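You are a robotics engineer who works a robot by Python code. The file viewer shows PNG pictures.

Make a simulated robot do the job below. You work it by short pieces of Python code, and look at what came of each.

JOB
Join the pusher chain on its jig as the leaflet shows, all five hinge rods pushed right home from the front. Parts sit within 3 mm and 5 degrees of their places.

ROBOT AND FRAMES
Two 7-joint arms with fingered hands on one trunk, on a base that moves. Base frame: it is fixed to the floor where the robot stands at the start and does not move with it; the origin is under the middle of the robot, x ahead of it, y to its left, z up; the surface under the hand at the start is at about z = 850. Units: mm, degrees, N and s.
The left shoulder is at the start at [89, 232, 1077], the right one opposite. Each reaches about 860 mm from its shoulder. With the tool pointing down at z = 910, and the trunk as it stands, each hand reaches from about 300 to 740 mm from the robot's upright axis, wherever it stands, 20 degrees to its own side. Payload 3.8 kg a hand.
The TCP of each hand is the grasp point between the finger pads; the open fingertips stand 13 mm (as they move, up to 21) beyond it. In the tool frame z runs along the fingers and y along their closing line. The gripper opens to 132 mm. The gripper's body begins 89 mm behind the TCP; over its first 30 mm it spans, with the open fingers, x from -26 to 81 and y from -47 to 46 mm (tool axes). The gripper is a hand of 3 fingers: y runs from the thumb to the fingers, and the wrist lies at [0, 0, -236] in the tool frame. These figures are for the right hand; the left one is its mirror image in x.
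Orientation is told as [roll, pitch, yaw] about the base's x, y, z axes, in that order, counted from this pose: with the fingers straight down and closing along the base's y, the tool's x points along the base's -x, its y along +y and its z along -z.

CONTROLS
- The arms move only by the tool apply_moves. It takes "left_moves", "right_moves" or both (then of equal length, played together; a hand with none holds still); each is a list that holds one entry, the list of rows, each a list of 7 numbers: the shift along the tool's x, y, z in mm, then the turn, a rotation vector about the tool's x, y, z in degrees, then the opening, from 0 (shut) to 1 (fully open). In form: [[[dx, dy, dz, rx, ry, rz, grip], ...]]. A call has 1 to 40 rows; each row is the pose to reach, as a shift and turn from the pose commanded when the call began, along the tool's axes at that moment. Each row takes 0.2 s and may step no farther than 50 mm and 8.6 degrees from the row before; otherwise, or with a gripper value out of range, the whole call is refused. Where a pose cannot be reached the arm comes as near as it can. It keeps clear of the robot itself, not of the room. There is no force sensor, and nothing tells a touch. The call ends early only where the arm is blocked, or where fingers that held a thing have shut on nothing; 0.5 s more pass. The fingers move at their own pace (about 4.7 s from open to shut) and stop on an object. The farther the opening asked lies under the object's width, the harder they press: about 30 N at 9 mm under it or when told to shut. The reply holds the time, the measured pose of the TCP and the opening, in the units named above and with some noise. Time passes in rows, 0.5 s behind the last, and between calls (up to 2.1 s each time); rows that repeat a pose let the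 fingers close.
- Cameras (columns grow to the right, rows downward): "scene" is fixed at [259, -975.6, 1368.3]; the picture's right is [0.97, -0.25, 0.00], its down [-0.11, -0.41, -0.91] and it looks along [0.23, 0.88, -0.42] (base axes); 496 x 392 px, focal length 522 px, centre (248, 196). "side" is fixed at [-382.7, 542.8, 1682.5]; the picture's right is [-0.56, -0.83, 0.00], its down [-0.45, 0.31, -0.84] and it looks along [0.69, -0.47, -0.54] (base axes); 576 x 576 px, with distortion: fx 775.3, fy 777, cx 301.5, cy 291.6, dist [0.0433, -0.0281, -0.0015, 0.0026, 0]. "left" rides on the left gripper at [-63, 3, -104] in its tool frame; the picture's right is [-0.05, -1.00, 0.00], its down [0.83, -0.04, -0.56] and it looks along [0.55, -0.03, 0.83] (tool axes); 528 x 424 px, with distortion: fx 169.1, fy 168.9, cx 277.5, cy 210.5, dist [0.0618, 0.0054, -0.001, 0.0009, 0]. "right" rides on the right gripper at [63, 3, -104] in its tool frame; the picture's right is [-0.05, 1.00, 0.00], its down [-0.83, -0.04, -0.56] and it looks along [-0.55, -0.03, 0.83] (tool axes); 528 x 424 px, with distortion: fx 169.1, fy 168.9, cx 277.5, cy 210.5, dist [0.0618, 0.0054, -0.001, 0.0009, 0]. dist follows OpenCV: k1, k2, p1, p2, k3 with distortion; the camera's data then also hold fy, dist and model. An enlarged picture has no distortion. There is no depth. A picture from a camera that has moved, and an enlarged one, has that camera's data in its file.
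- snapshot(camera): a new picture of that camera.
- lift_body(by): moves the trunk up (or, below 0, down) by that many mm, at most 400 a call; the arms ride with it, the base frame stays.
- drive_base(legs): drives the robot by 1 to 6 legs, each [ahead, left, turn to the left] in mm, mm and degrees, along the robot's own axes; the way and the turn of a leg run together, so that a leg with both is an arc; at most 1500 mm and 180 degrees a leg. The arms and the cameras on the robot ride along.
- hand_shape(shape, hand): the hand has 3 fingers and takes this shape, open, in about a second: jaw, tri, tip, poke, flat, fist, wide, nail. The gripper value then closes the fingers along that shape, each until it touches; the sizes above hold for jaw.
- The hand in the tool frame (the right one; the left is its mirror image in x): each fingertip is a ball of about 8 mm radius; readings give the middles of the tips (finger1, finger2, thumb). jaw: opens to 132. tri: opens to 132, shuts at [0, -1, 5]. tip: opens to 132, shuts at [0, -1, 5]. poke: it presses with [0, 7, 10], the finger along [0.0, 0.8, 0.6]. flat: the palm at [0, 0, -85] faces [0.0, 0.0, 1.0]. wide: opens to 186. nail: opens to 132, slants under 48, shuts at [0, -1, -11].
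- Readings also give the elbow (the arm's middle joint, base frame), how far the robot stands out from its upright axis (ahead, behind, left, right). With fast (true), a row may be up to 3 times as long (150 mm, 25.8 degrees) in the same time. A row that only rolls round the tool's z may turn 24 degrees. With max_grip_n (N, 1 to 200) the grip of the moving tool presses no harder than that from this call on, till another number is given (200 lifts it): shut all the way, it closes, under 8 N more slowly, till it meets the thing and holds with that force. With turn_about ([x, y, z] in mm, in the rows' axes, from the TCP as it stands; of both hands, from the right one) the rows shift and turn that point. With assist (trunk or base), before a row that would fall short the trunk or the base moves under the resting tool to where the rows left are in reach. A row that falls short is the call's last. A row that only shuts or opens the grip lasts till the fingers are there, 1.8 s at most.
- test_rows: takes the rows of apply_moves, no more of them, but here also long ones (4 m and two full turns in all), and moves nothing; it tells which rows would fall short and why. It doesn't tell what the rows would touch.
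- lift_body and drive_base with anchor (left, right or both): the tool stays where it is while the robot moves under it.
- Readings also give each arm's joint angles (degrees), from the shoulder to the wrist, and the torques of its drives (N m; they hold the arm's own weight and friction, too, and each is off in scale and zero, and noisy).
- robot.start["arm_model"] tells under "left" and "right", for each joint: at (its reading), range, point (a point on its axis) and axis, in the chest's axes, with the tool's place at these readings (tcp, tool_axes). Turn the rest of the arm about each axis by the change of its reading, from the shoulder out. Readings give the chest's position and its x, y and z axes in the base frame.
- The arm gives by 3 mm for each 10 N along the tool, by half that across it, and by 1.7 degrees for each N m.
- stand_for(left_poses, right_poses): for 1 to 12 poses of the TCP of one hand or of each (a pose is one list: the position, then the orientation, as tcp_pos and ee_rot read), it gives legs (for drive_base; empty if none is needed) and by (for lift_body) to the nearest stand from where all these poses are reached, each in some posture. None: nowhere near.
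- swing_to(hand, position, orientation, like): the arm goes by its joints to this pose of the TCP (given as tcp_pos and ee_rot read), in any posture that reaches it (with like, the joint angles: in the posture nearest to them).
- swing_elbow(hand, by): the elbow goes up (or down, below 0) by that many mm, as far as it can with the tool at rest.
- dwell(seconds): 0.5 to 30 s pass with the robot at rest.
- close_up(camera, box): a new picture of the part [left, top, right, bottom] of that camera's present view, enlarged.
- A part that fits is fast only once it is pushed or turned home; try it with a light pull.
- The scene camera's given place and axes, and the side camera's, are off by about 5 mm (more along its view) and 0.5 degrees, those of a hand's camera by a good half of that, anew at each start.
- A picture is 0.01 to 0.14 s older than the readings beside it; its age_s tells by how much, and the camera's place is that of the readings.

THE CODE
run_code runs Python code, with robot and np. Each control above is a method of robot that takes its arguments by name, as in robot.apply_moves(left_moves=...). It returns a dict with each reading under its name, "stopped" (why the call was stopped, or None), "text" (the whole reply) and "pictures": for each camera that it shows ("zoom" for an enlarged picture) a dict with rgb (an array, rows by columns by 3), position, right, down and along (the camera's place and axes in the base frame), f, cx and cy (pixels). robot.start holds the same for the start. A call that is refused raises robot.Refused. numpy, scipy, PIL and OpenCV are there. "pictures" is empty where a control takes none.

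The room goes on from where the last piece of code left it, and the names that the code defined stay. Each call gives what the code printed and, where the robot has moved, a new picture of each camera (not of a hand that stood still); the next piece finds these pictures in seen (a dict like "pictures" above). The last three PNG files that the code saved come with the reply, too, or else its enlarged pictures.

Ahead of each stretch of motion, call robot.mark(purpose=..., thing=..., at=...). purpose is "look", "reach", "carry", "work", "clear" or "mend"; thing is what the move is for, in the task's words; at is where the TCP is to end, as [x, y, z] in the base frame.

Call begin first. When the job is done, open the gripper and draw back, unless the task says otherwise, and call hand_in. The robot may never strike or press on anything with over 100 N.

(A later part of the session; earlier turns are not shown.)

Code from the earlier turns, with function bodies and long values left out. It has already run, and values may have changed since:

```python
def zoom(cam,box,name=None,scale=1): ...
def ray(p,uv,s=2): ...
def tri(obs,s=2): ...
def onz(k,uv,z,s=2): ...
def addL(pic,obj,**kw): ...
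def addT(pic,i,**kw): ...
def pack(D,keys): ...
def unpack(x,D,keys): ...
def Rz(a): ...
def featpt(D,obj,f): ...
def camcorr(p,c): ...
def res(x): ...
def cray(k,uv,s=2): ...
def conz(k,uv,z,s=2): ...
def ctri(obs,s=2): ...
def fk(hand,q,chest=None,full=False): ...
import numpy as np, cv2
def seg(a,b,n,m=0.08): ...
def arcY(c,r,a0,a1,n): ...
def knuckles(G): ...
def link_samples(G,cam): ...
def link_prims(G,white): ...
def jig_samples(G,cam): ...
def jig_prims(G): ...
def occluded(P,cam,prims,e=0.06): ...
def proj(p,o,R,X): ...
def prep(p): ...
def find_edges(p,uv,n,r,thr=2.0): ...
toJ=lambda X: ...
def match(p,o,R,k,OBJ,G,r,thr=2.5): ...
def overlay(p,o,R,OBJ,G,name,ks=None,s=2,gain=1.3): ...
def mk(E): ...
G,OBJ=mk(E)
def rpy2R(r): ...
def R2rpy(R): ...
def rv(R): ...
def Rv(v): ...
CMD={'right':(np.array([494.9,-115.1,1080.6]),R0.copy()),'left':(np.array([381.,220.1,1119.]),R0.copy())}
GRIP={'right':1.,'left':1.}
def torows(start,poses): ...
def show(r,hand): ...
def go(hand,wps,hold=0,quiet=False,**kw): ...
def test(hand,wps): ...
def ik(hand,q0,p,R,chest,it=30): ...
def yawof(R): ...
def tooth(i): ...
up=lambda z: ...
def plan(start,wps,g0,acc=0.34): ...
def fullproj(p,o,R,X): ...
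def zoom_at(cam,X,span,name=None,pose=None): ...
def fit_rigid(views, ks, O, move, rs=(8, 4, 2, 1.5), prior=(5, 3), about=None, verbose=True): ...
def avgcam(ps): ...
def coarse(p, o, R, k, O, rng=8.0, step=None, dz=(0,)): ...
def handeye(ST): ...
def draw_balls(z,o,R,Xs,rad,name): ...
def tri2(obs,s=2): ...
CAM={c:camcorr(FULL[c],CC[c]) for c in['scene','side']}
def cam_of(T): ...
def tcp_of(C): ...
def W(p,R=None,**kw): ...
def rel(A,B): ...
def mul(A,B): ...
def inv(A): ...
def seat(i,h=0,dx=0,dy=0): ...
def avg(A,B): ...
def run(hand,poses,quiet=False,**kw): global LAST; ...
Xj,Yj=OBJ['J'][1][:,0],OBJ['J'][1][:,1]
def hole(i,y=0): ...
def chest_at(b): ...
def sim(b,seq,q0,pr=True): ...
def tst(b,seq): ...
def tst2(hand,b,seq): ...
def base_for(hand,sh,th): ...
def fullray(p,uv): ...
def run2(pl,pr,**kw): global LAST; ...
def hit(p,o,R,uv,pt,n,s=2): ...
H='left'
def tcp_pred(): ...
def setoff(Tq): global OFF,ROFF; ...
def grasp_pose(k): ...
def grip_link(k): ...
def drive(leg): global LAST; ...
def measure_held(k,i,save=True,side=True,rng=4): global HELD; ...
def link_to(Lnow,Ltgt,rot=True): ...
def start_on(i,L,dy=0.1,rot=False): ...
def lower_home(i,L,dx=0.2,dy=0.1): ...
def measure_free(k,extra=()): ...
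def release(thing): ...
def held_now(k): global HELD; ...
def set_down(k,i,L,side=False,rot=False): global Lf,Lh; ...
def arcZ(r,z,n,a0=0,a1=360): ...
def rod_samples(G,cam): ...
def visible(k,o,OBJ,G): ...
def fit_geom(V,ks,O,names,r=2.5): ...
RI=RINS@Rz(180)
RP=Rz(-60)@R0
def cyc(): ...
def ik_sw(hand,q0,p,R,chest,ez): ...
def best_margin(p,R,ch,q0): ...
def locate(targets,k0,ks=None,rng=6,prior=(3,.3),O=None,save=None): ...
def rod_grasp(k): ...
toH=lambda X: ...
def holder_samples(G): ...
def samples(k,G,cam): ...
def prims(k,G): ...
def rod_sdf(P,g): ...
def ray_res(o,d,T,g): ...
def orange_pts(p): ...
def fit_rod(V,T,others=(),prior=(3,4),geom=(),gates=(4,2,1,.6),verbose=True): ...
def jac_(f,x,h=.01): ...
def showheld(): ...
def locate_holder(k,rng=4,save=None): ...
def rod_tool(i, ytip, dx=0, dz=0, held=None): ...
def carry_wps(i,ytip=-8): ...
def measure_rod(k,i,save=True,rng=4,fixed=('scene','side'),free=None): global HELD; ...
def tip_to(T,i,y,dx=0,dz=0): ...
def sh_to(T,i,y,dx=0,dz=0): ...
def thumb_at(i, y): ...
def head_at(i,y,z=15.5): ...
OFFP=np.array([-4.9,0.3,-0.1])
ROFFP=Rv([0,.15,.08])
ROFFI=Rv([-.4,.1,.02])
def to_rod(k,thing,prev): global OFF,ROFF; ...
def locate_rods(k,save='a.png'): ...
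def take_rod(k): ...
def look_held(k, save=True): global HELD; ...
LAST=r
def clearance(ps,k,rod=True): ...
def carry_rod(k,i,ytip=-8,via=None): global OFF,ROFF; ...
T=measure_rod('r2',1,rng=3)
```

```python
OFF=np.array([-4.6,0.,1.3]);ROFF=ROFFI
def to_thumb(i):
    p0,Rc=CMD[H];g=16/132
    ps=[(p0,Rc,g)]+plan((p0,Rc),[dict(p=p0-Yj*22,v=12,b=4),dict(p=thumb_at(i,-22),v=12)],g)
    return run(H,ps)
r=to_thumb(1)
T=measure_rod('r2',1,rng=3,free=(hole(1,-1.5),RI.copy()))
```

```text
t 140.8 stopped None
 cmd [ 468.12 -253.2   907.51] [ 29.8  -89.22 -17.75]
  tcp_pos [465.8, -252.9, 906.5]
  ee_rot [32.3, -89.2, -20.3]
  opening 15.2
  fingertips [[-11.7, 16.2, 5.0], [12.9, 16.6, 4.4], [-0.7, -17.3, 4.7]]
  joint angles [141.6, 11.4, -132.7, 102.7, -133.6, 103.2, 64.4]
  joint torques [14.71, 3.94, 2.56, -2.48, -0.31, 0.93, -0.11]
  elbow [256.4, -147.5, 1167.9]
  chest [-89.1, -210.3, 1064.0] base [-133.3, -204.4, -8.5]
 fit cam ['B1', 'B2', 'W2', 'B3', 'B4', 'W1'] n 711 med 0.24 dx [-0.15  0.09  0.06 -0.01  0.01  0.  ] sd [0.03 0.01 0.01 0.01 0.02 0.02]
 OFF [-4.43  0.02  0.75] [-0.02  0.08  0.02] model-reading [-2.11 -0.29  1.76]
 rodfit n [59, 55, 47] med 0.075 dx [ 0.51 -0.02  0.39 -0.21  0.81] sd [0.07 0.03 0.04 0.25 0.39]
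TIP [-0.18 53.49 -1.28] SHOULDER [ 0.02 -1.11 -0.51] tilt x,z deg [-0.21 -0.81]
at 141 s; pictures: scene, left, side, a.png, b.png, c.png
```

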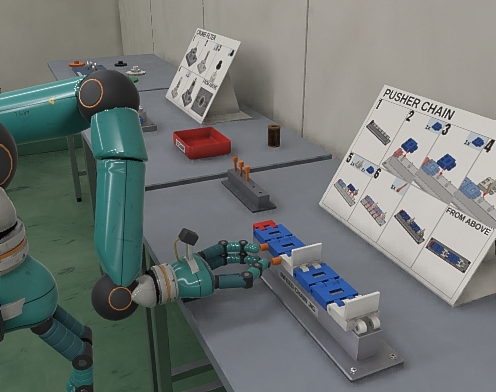

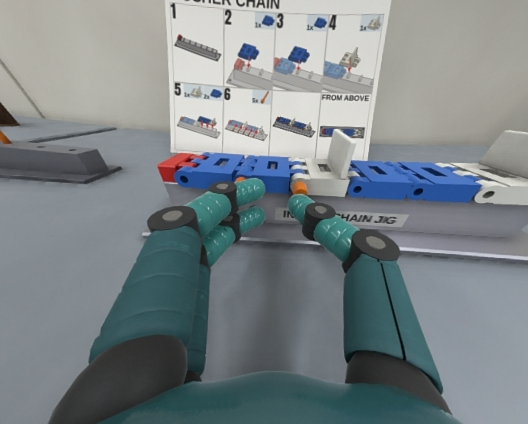

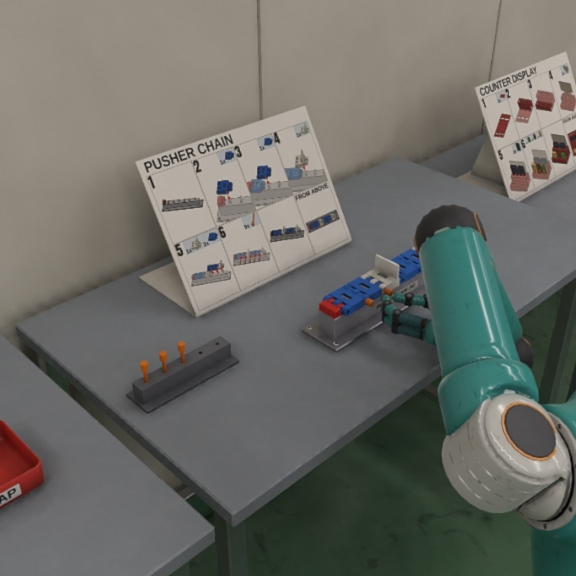

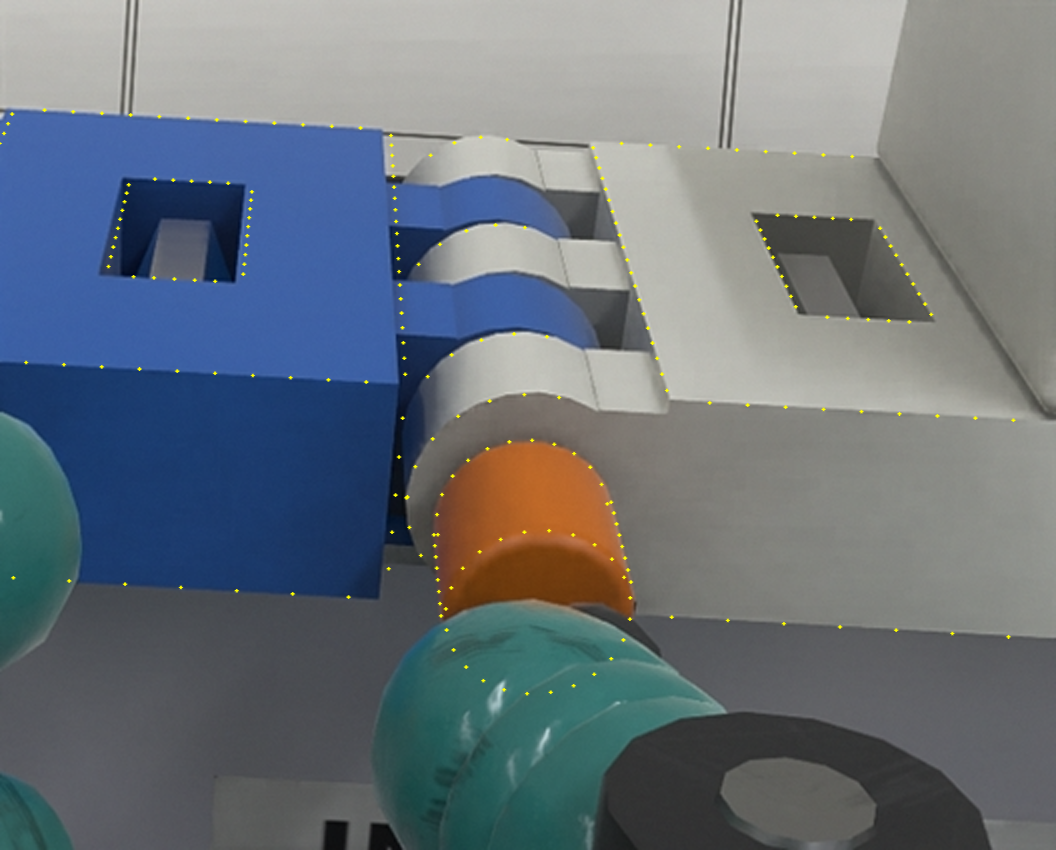

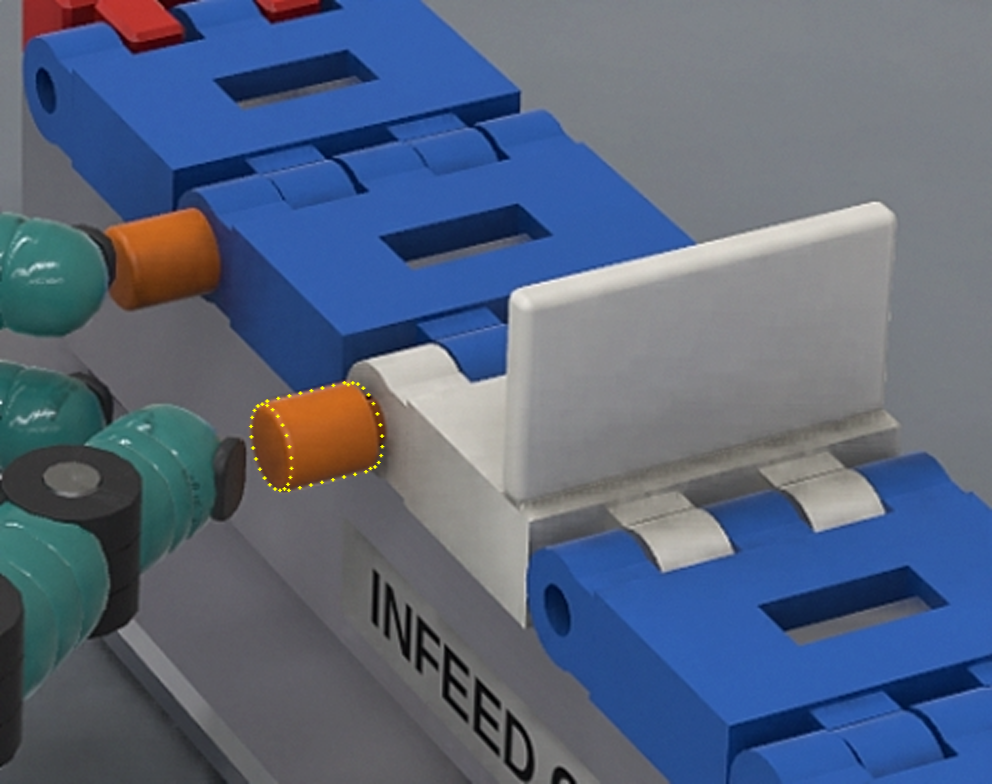

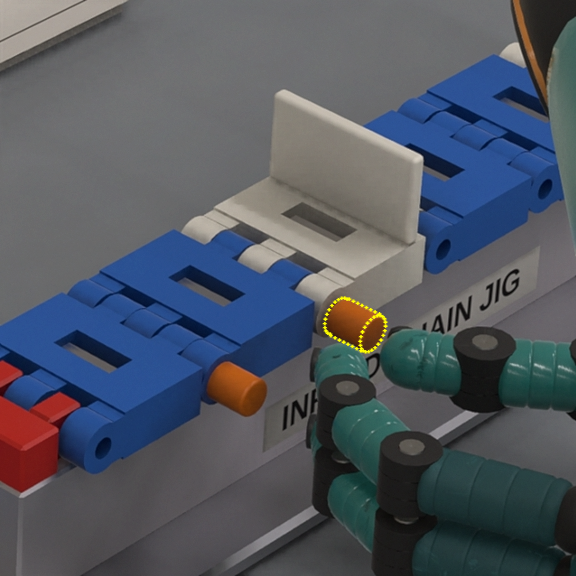

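```python
r0=LAST
r=go(H,[dict(p=thumb_at(1,-19.5),v=2.5,b=1),dict(p=thumb_at(1,-4.5),v=2.5)],hold=1)
OFFs=OFF.copy();ROFFs=ROFF.copy()
T=measure_rod('r2',1,rng=8,free=(hole(1,1),RI.copy()))
print('deflection',toJ(OFF+OBJ['J'][0])-toJ(OFFs+OBJ['J'][0]))
```

```text
t 143.1 stopped None
 cmd [ 485.19 -250.2   908.15] [ 29.8  -89.22 -17.75]
  tcp_pos [476.6, -253.3, 908.6]
  ee_rot [27.6, -89.3, -16.1]
  opening 17.4
  fingertips [[-11.7, 16.2, 5.0], [12.9, 16.6, 4.4], [-0.1, -15.7, 3.7]]
  joint angles [141.4, 12.0, -133.4, 101.3, -134.9, 101.5, 63.6]
  joint torques [14.16, 8.26, -0.4, -4.89, 0.03, 0.64, -0.11]
  elbow [260.0, -147.8, 1167.2]
  chest [-92.3, -210.2, 1064.0] base [-133.3, -204.4, -8.5]
 fit cam ['B1', 'B2', 'W2', 'B3', 'B4', 'W1'] n 443 med 0.48 dx [-0.65  0.24  0.34 -0.04  0.45 -0.08] sd [0.05 0.02 0.03 0.01 0.04 0.03]
 OFF [-9.41 -5.03  1.11] [-0.06  1.46  0.34] model-reading [-0.82 -1.94  0.66]
 rodfit n [39, 36, 16] med 0.116 dx [ 0.16 -0.31  0.39 10.38  0.26] sd [0.06 0.03 0.06 0.36 0.43]
TIP [10.15 55.09 -0.4 ] SHOULDER [ 0.31  1.39 -0.16] tilt x,z deg [10.33 -0.25]
deflection [ 4.12 -5.78  0.36]
at 143 s; pictures: scene, left, side, a.png, b.png, c.png
```

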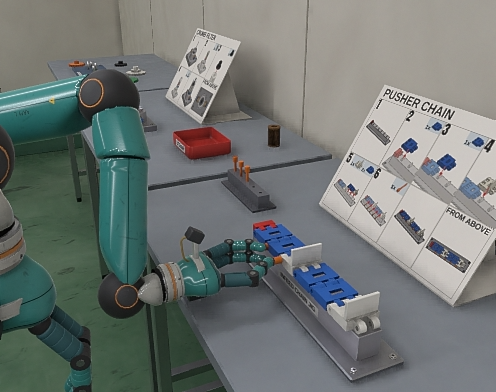

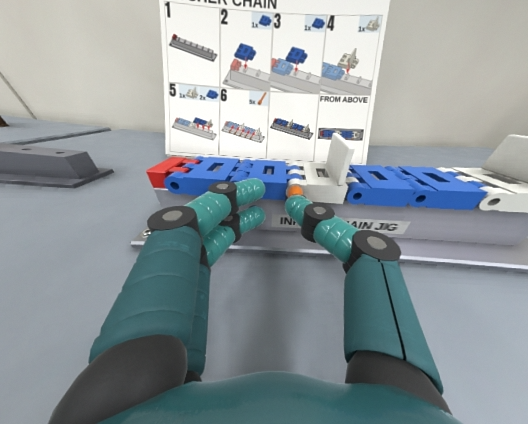

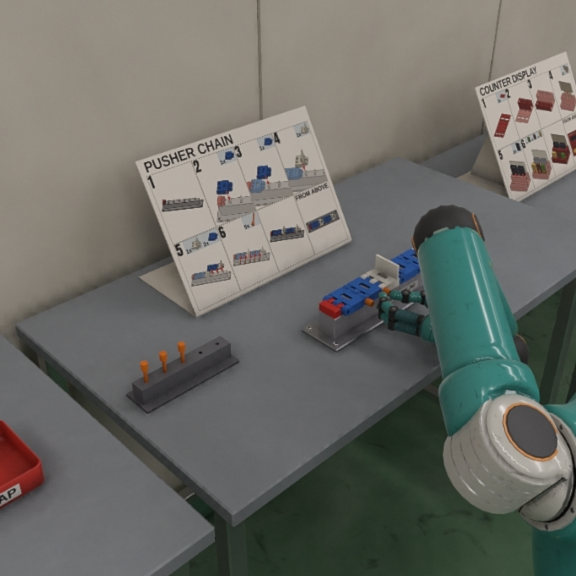

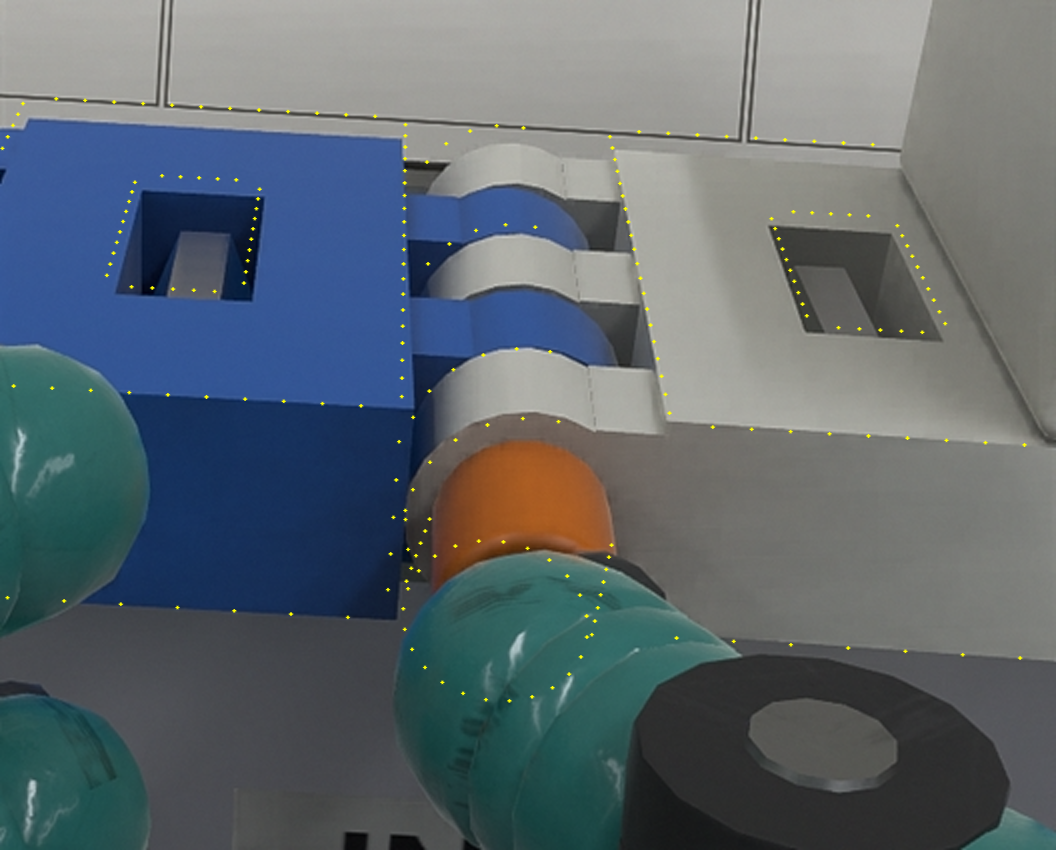

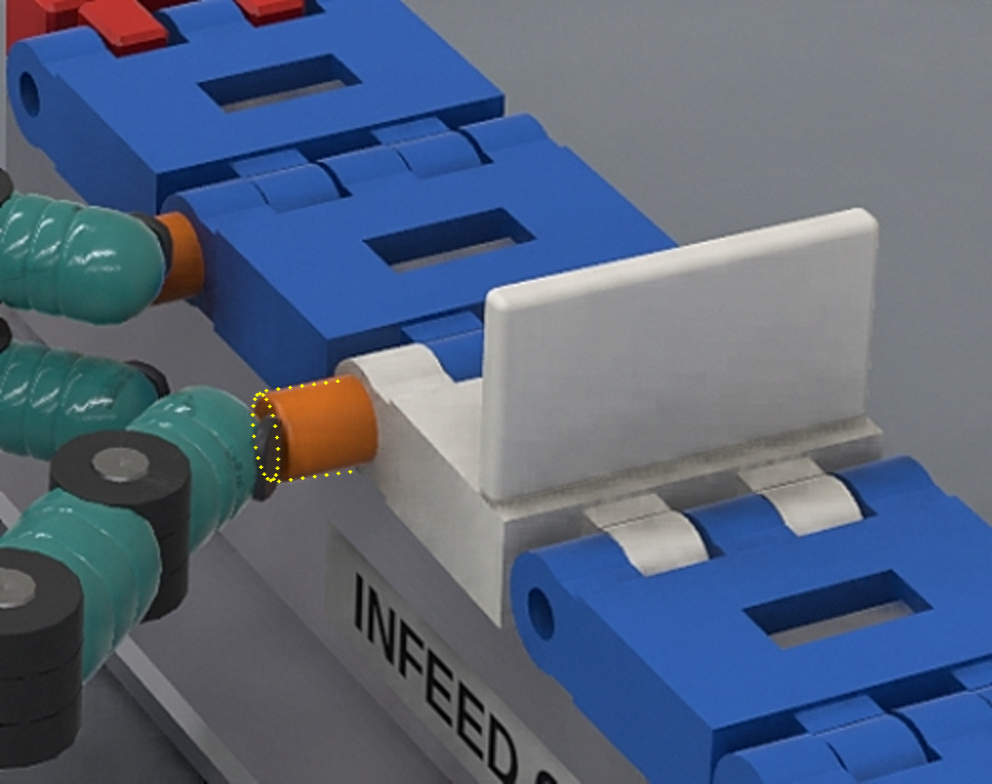

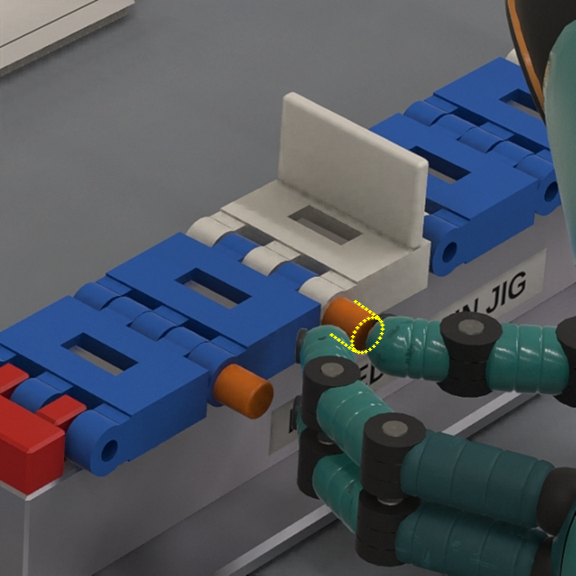

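```python
def jac(r,hand='left'):
    m=robot.start['arm_model'][hand]
    return m
m=robot.start['arm_model']['left']
print(m if not isinstance(m,dict) else {k:(v if k!='joints' else v) for k,v in m.items()})
print([k for k in LAST if k!='pictures'])
a=zoom_at('scene',hole(1,-5),60,'a.png'); b=zoom_at('side',hole(1,-5)-Xj*25,120,'b.png')
```

```text
{'at': [137.29, 81.43, -60.52, 110.38, -52.59, 115.16, -18.58], 'range': [[-66.0, 170.0], [-23.0, 147.0], [-147.0, 147.0], [2.0, 144.0], [-164.0, 164.0], [-115.0, 115.0], [-172.0, 172.0]], 'point': [[20.0, 173.9, 0.0], [33.8, 232.5, 33.8], [62.4, 306.5, 89.1], [133.9, 460.8, 240.4], [149.3, 393.8, 312.7], [160.8, 220.3, 416.1], [186.5, 220.3, 367.5]], 'axis': [[0.0, -0.9553, -0.2955], [-0.7348, -0.2005, 0.648], [-0.2948, -0.766, -0.5712], [0.9403, -0.126, -0.3163], [-0.0569, 0.8577, -0.511], [0.8378, 0.3194, 0.4427], [-0.4672, 0.0001, 0.8841]], 'slides': [False, False, False, False, False, False, False], 'tcp': [271.2, 220.3, 207.1], 'tool_axes': [[-0.8841, -0.0008, -0.4672], [-0.0007, 1.0, -0.0004], [0.4672, -0.0001, -0.8841]]}
['stopped', 'text', 'time', 'left_tcp_pos', 'left_ee_rot', 'left_opening', 'left_shape', 'left_fingertips', 'left_joint angles', 'left_joint torques', 'left_elbow', 'right_tcp_pos', 'right_ee_rot', 'right_opening', 'right_shape', 'right_fingertips', 'right_joint angles', 'right_joint torques', 'right_elbow', "left joints allow a turn about the tool's z of", 'trunk travel left (down, up)', 'robot x, y, heading', 'stands out', 'chest position', 'chest axes']
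at 143 s; pictures: a.png, b.png
```

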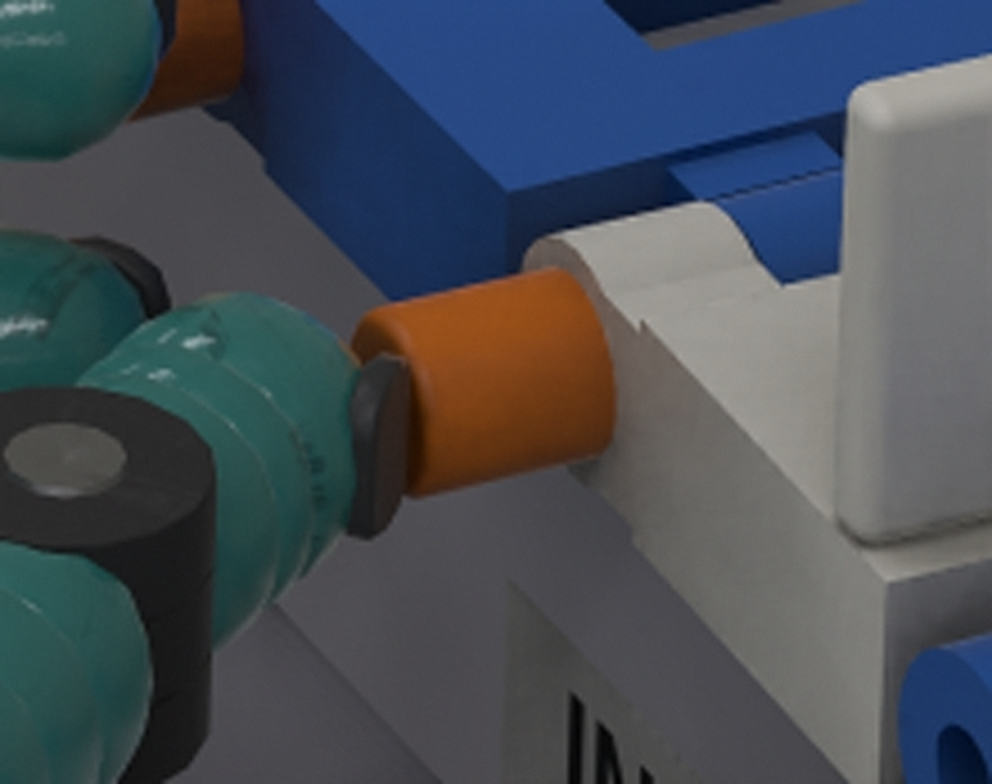

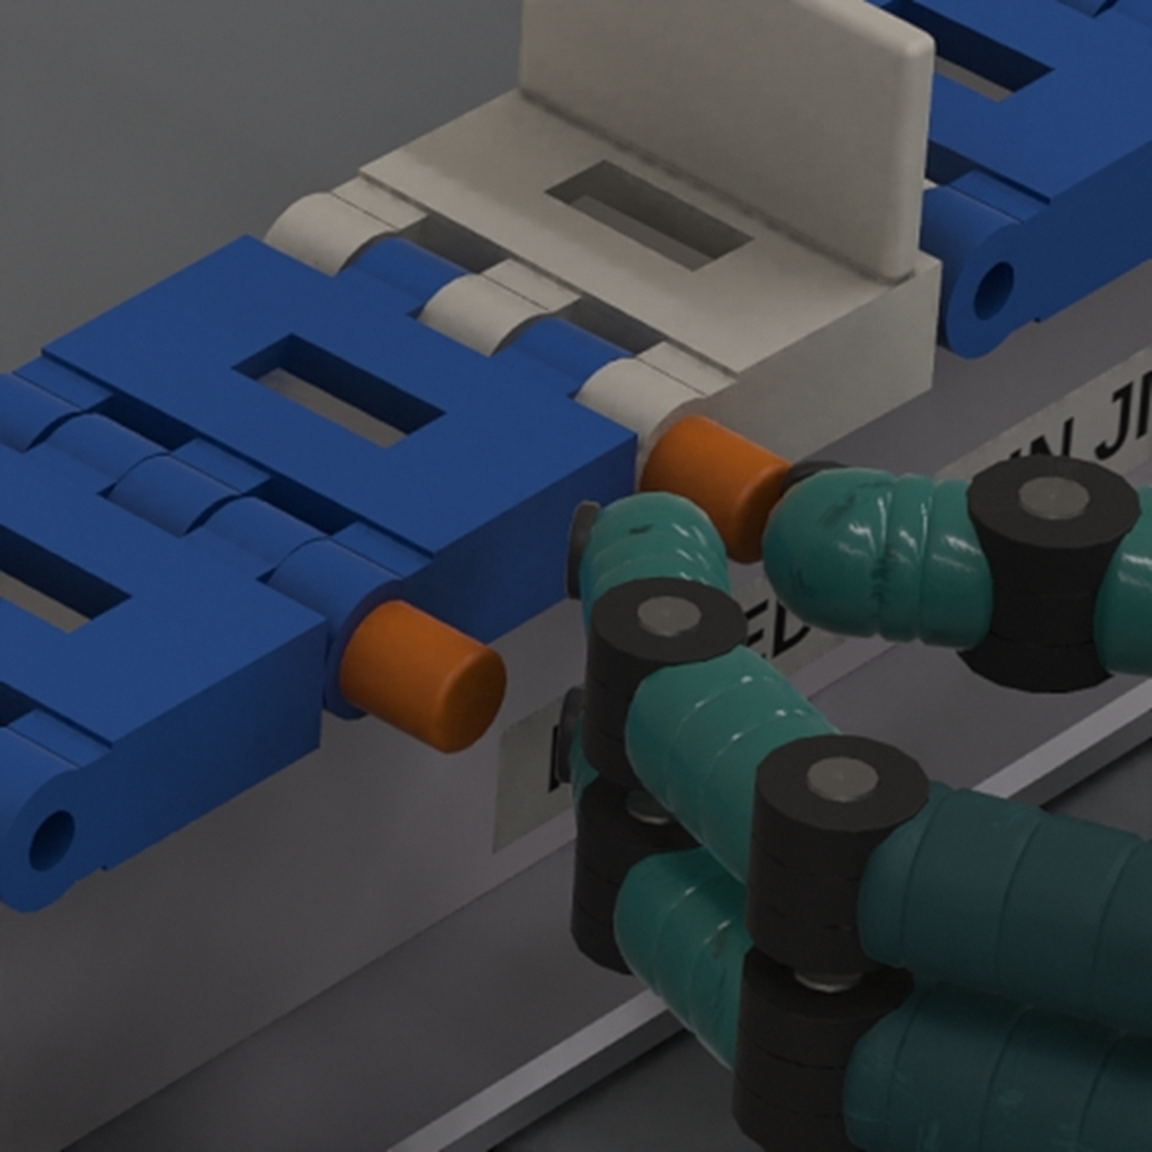

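```python
def force(ra,rb,hand='left'):
    m=robot.start['arm_model'][hand];q=np.array(rb[hand+'_joint angles'])-m['at']
    P=np.array(m['point']+[m['tcp']],float);A=np.array(m['axis'],float)
    for j in range(7):
        R=Rv(A[j]/np.linalg.norm(A[j])*q[j]);P[j+1:]=(P[j+1:]-P[j])@R.T+P[j];A[j+1:]=A[j+1:]@R.T
    C=np.array(rb['chest axes']).T
    J=np.array([C@np.cross(A[j],P[7]-P[j]) for j in range(7)])/1000
    dt=np.array(rb[hand+'_joint torques'])-ra[hand+'_joint torques']
    F=np.linalg.lstsq(J,dt,rcond=None)[0]
    return OBJ['J'][1].T@F, dt-J@F, C@P[7]+rb['chest position']
print(force(r0,LAST))
OFF,ROFF=OFFs.copy(),ROFFs.copy()
robot.mark(purpose='clear',thing='second hinge rod',at=(thumb_at(1,-24)+OFF).tolist())
r=go(H,[dict(p=thumb_at(1,-24),v=8)])
T=measure_rod('r2',1,rng=4,free=(hole(1,1),RI.copy()))
def depth(i,cams=('scene','side'),y0=1.):
    V=[(zoom_at(c,hole(i,-7),100 if c=='scene' else 140),*CAM[c]) for c in cams]
    T=fit_rod(V,(hole(i,y0),RI.copy()),[(hole(j,1),RI) for j in range(5) if j!=i],prior=([.15,.15,3],.05),verbose=False)
    return OBJ['J'][1].T@(T[0]-hole(i))
print('r1',depth(0,('side',)),'r2',depth(1,('side',)),depth(1,('scene',)),depth(1))
```

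```text
(array([-1.01, 13.18, -1.75]), array([-0.04,  0.15,  0.22, -0.01,  0.05, -0.01,  0.  ]), array([ 474.97, -253.33,  908.36]))
t 144.4 stopped None
 cmd [ 465.98 -253.57  908.15] [ 29.8  -89.22 -17.75]
  tcp_pos [464.6, -252.3, 907.5]
  ee_rot [29.5, -89.4, -17.3]
  opening 15.7
  fingertips [[-11.7, 16.2, 5.0], [12.9, 16.6, 4.4], [1.1, -18.7, 5.2]]
  joint angles [141.5, 11.4, -132.4, 102.6, -133.4, 103.7, 64.3]
  joint torques [13.83, 3.91, 2.48, -2.13, -0.28, 0.98, -0.08]
  elbow [255.6, -151.3, 1164.3]
  chest [-89.2, -210.3, 1063.3] base [-133.2, -204.4, -8.5]
 fit cam ['B1', 'B2', 'W2', 'B3', 'B4', 'W1'] n 702 med 0.35 dx [ 0.4   0.1  -0.17 -0.07 -0.04 -0.17] sd [0.04 0.01 0.02 0.01 0.02 0.02]
 OFF [-2.42  0.24  0.34] [-0.15 -0.03  0.17] model-reading [-1.05 -1.02  0.99]
 rodfit n [68, 50, 41] med 0.086 dx [0.62 0.35 0.89 1.59 1.95] sd [0.05 0.03 0.04 0.28 0.37]
TIP [ 1.16 56.44 -2.47] SHOULDER [-0.35  1.89 -0.62] tilt x,z deg [ 1.59 -1.94]
r1 [-0.04  0.94 -0.5 ] r2 [-0.    2.56 -1.11] [-0.1   1.55  0.08] [-0.82  1.93 -0.42]
at 144 s; pictures: scene, left, side, a.png, b.png, c.png
```

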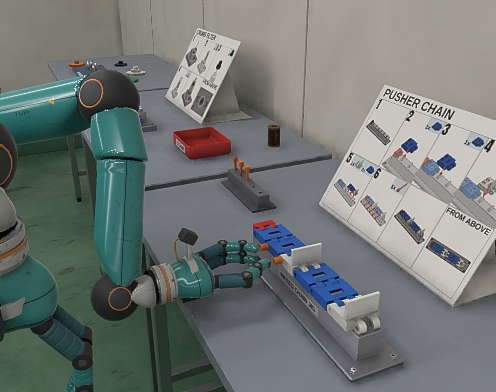

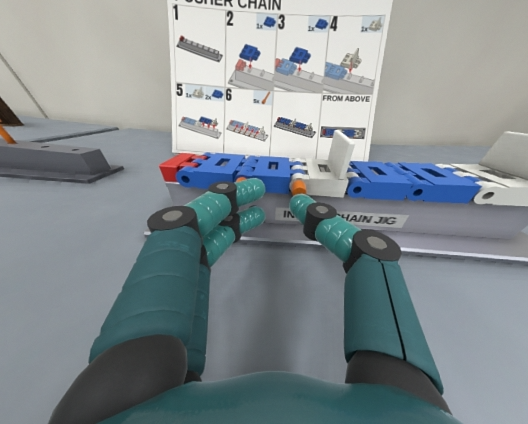

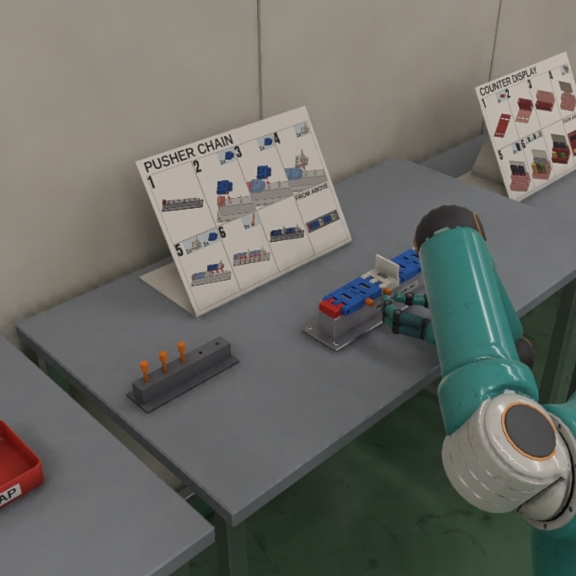

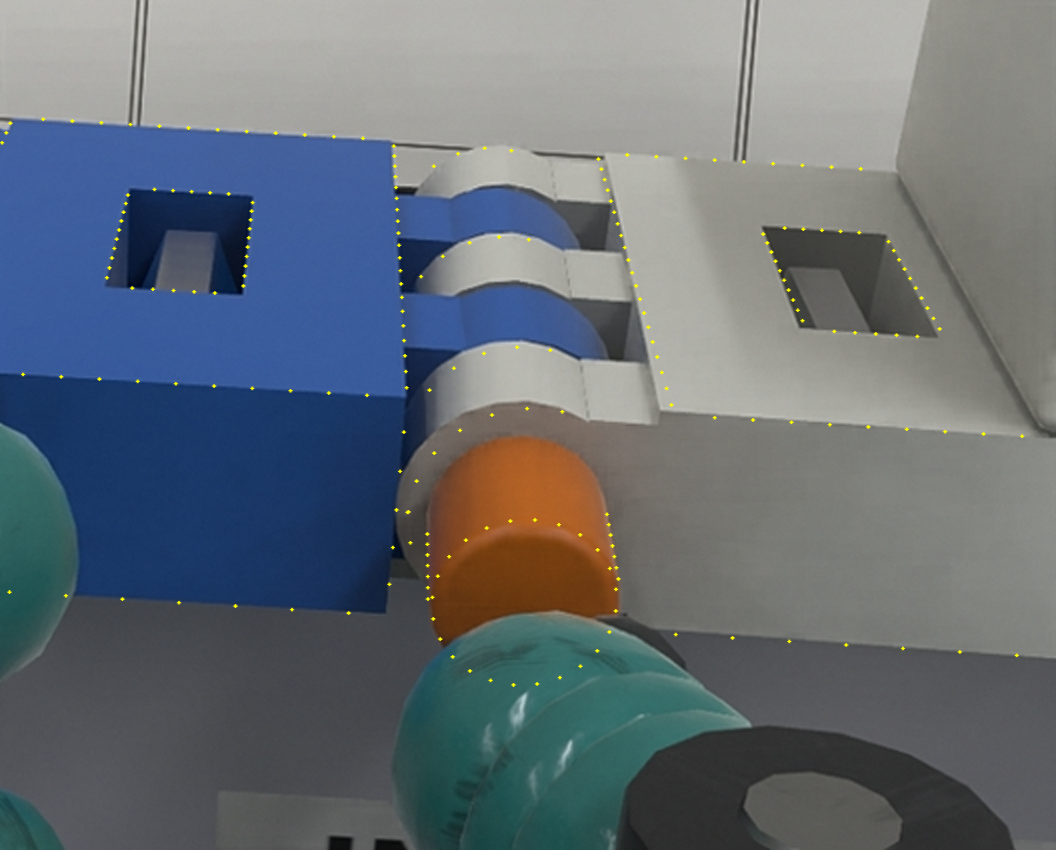

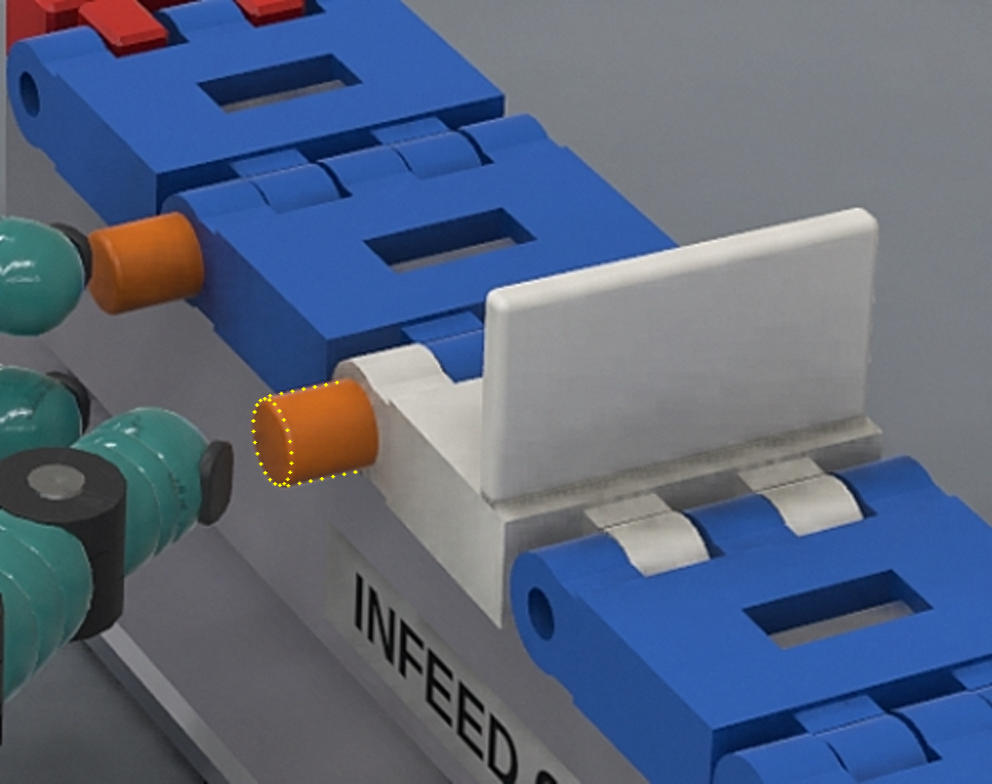

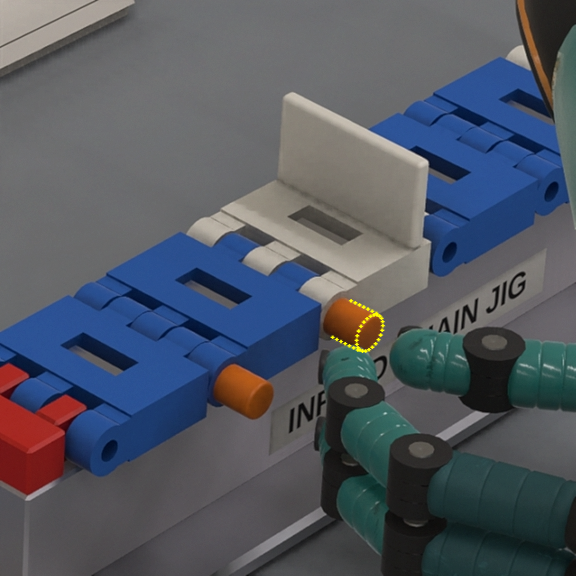

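```python
OBJ['r2']=(T[0].copy(),RI.copy())
a=zoom('scene',[418,232,480,281],'a.png');b=zoom('side',[298,198,346,246],'b.png');c=zoom('left',[322,112,378,157],'c.png')
```

```text
at 144 s; pictures: a.png, b.png, c.png
```

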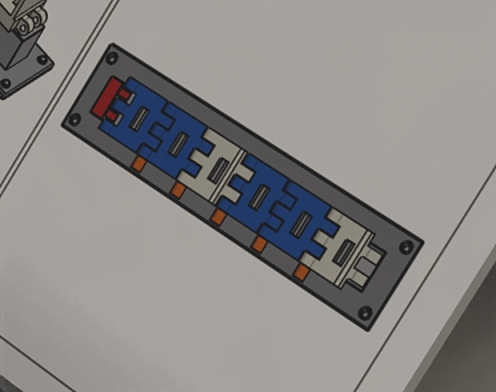

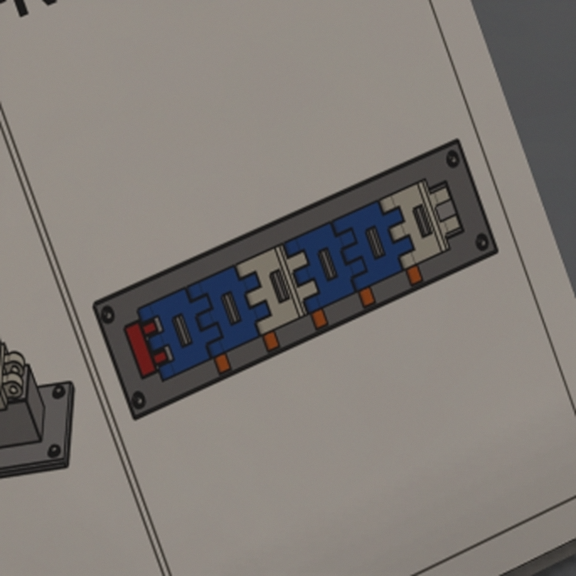

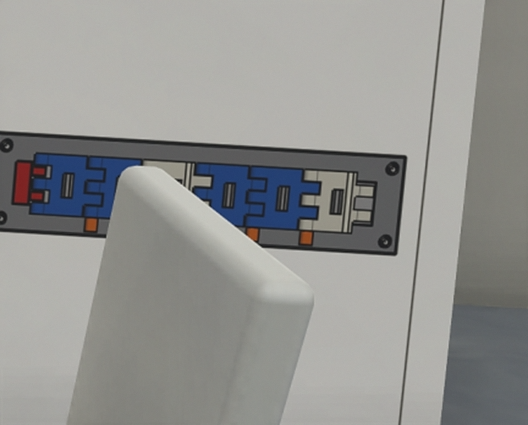

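```python
def to_rod(k,thing,back=32,side=30):
    global OFF,ROFF
    p0=CMD[H][0];OFF,ROFF=OFFP.copy(),ROFFP
    gp=rod_grasp(k)
    wp=[dict(p=p0-Yj*back,b=back/2,v=16),dict(p=p0-Yj*(back+16)+up(60)-Xj*side,b=35,g=22/132),W(gp+up(48),RP,b=28),W(gp+up(16),v=12)]
    ps=plan(CMD[H],wp,GRIP[H]);t=robot.test_rows(left_moves=[torows(CMD[H],ps)])['text'];assert t.startswith('every'),t
    c=clearance(ps,k,rod=False);print(c);assert min(c[3:-4])>=9
    robot.mark(purpose='reach',thing=thing,at=gp.tolist())
    return run(H,ps)
r=to_rod('r3','third hinge rod',back=12)
locate_rods('r3')
```

```text
[17, 27, 38, 48, 41, 41, 40, 41, 51, 68, 85, 78, 75, 73, 57, 44, 35, 24, 14, 10]
t 148.8 stopped None
 cmd [549.84 124.75 941.64] [  0.13  -0.07 -60.08]
  tcp_pos [548.0, 126.2, 941.8]
  ee_rot [0.0, -0.4, -59.7]
  opening 21.5
  fingertips [[-12.0, 18.9, 4.5], [11.3, 18.6, 4.4], [-0.3, -20.2, 3.4]]
  joint angles [134.2, 71.9, -114.3, 55.4, -60.7, 85.9, -135.8]
  joint torques [15.09, 0.17, 4.48, -2.65, -0.1, -0.19, -0.01]
  elbow [251.1, 174.2, 1182.7]
  chest [-89.1, -210.2, 1063.0] base [-133.3, -204.4, -8.5]
 fit cam ['H', 'r3', 'r4', 'r5'] n 412 med 0.36 dx [-0.01  0.   -0.    0.03  0.02 -0.  ] sd [0.01 0.02 0.04 0.03 0.03 0.01]
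 OFF [-4.38  1.09  1.69] [-0.35 -0.05  0.54] model-reading [-2.53 -0.36  1.53]
rod in tool [-0.22  3.15 32.8 ]
at 149 s; pictures: scene, left, side, a.png
```

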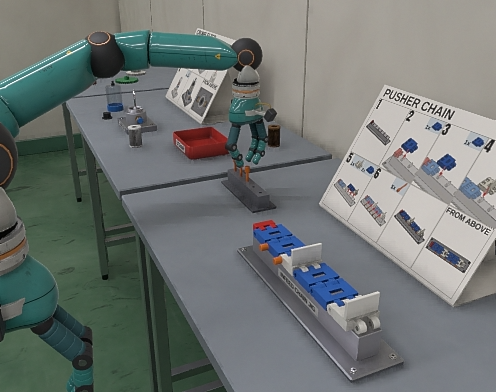

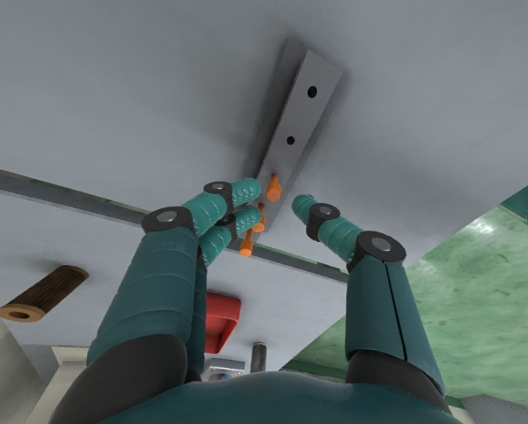

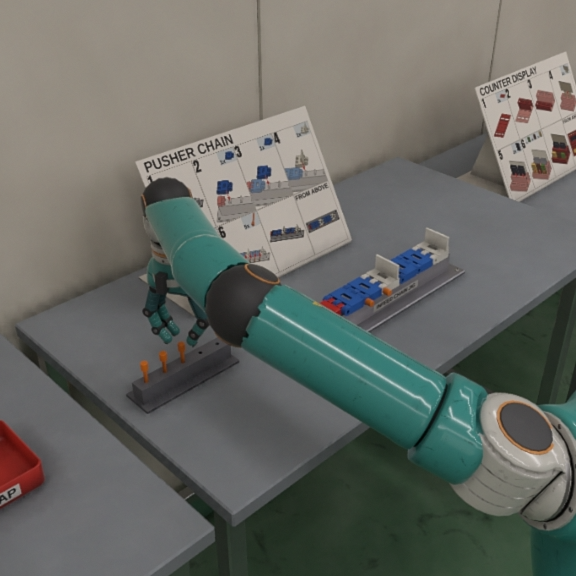

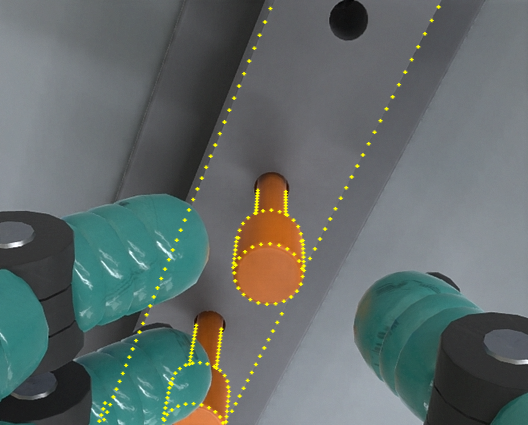

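```python
take_rod('r3')
a=zoom_at(H,OBJ['r3'][0],70,'a.png',pose=cam_of(tcp_pred()));b=zoom_at('side',OBJ['r3'][0],130,'b.png')
```

```text
t 151.2 stopped None
 cmd [549.32 123.95 923.85] [  0.12   0.33 -60.54]
  tcp_pos [546.5, 123.9, 923.7]
  ee_rot [0.1, 0.4, -60.2]
  opening 1.4
  fingertips [[-12.2, 9.9, 5.3], [12.6, 9.1, 5.1], [0.2, -7.5, 3.9]]
  joint angles [132.6, 72.0, -114.3, 57.0, -61.3, 84.1, -135.3]
  joint torques [13.97, -0.04, 4.75, -2.8, -0.05, -0.15, -0.08]
  elbow [252.2, 173.7, 1178.0]
  chest [-89.2, -210.2, 1063.0] base [-133.2, -204.4, -8.5]
at 151 s; pictures: scene, left, side, a.png, b.png
```

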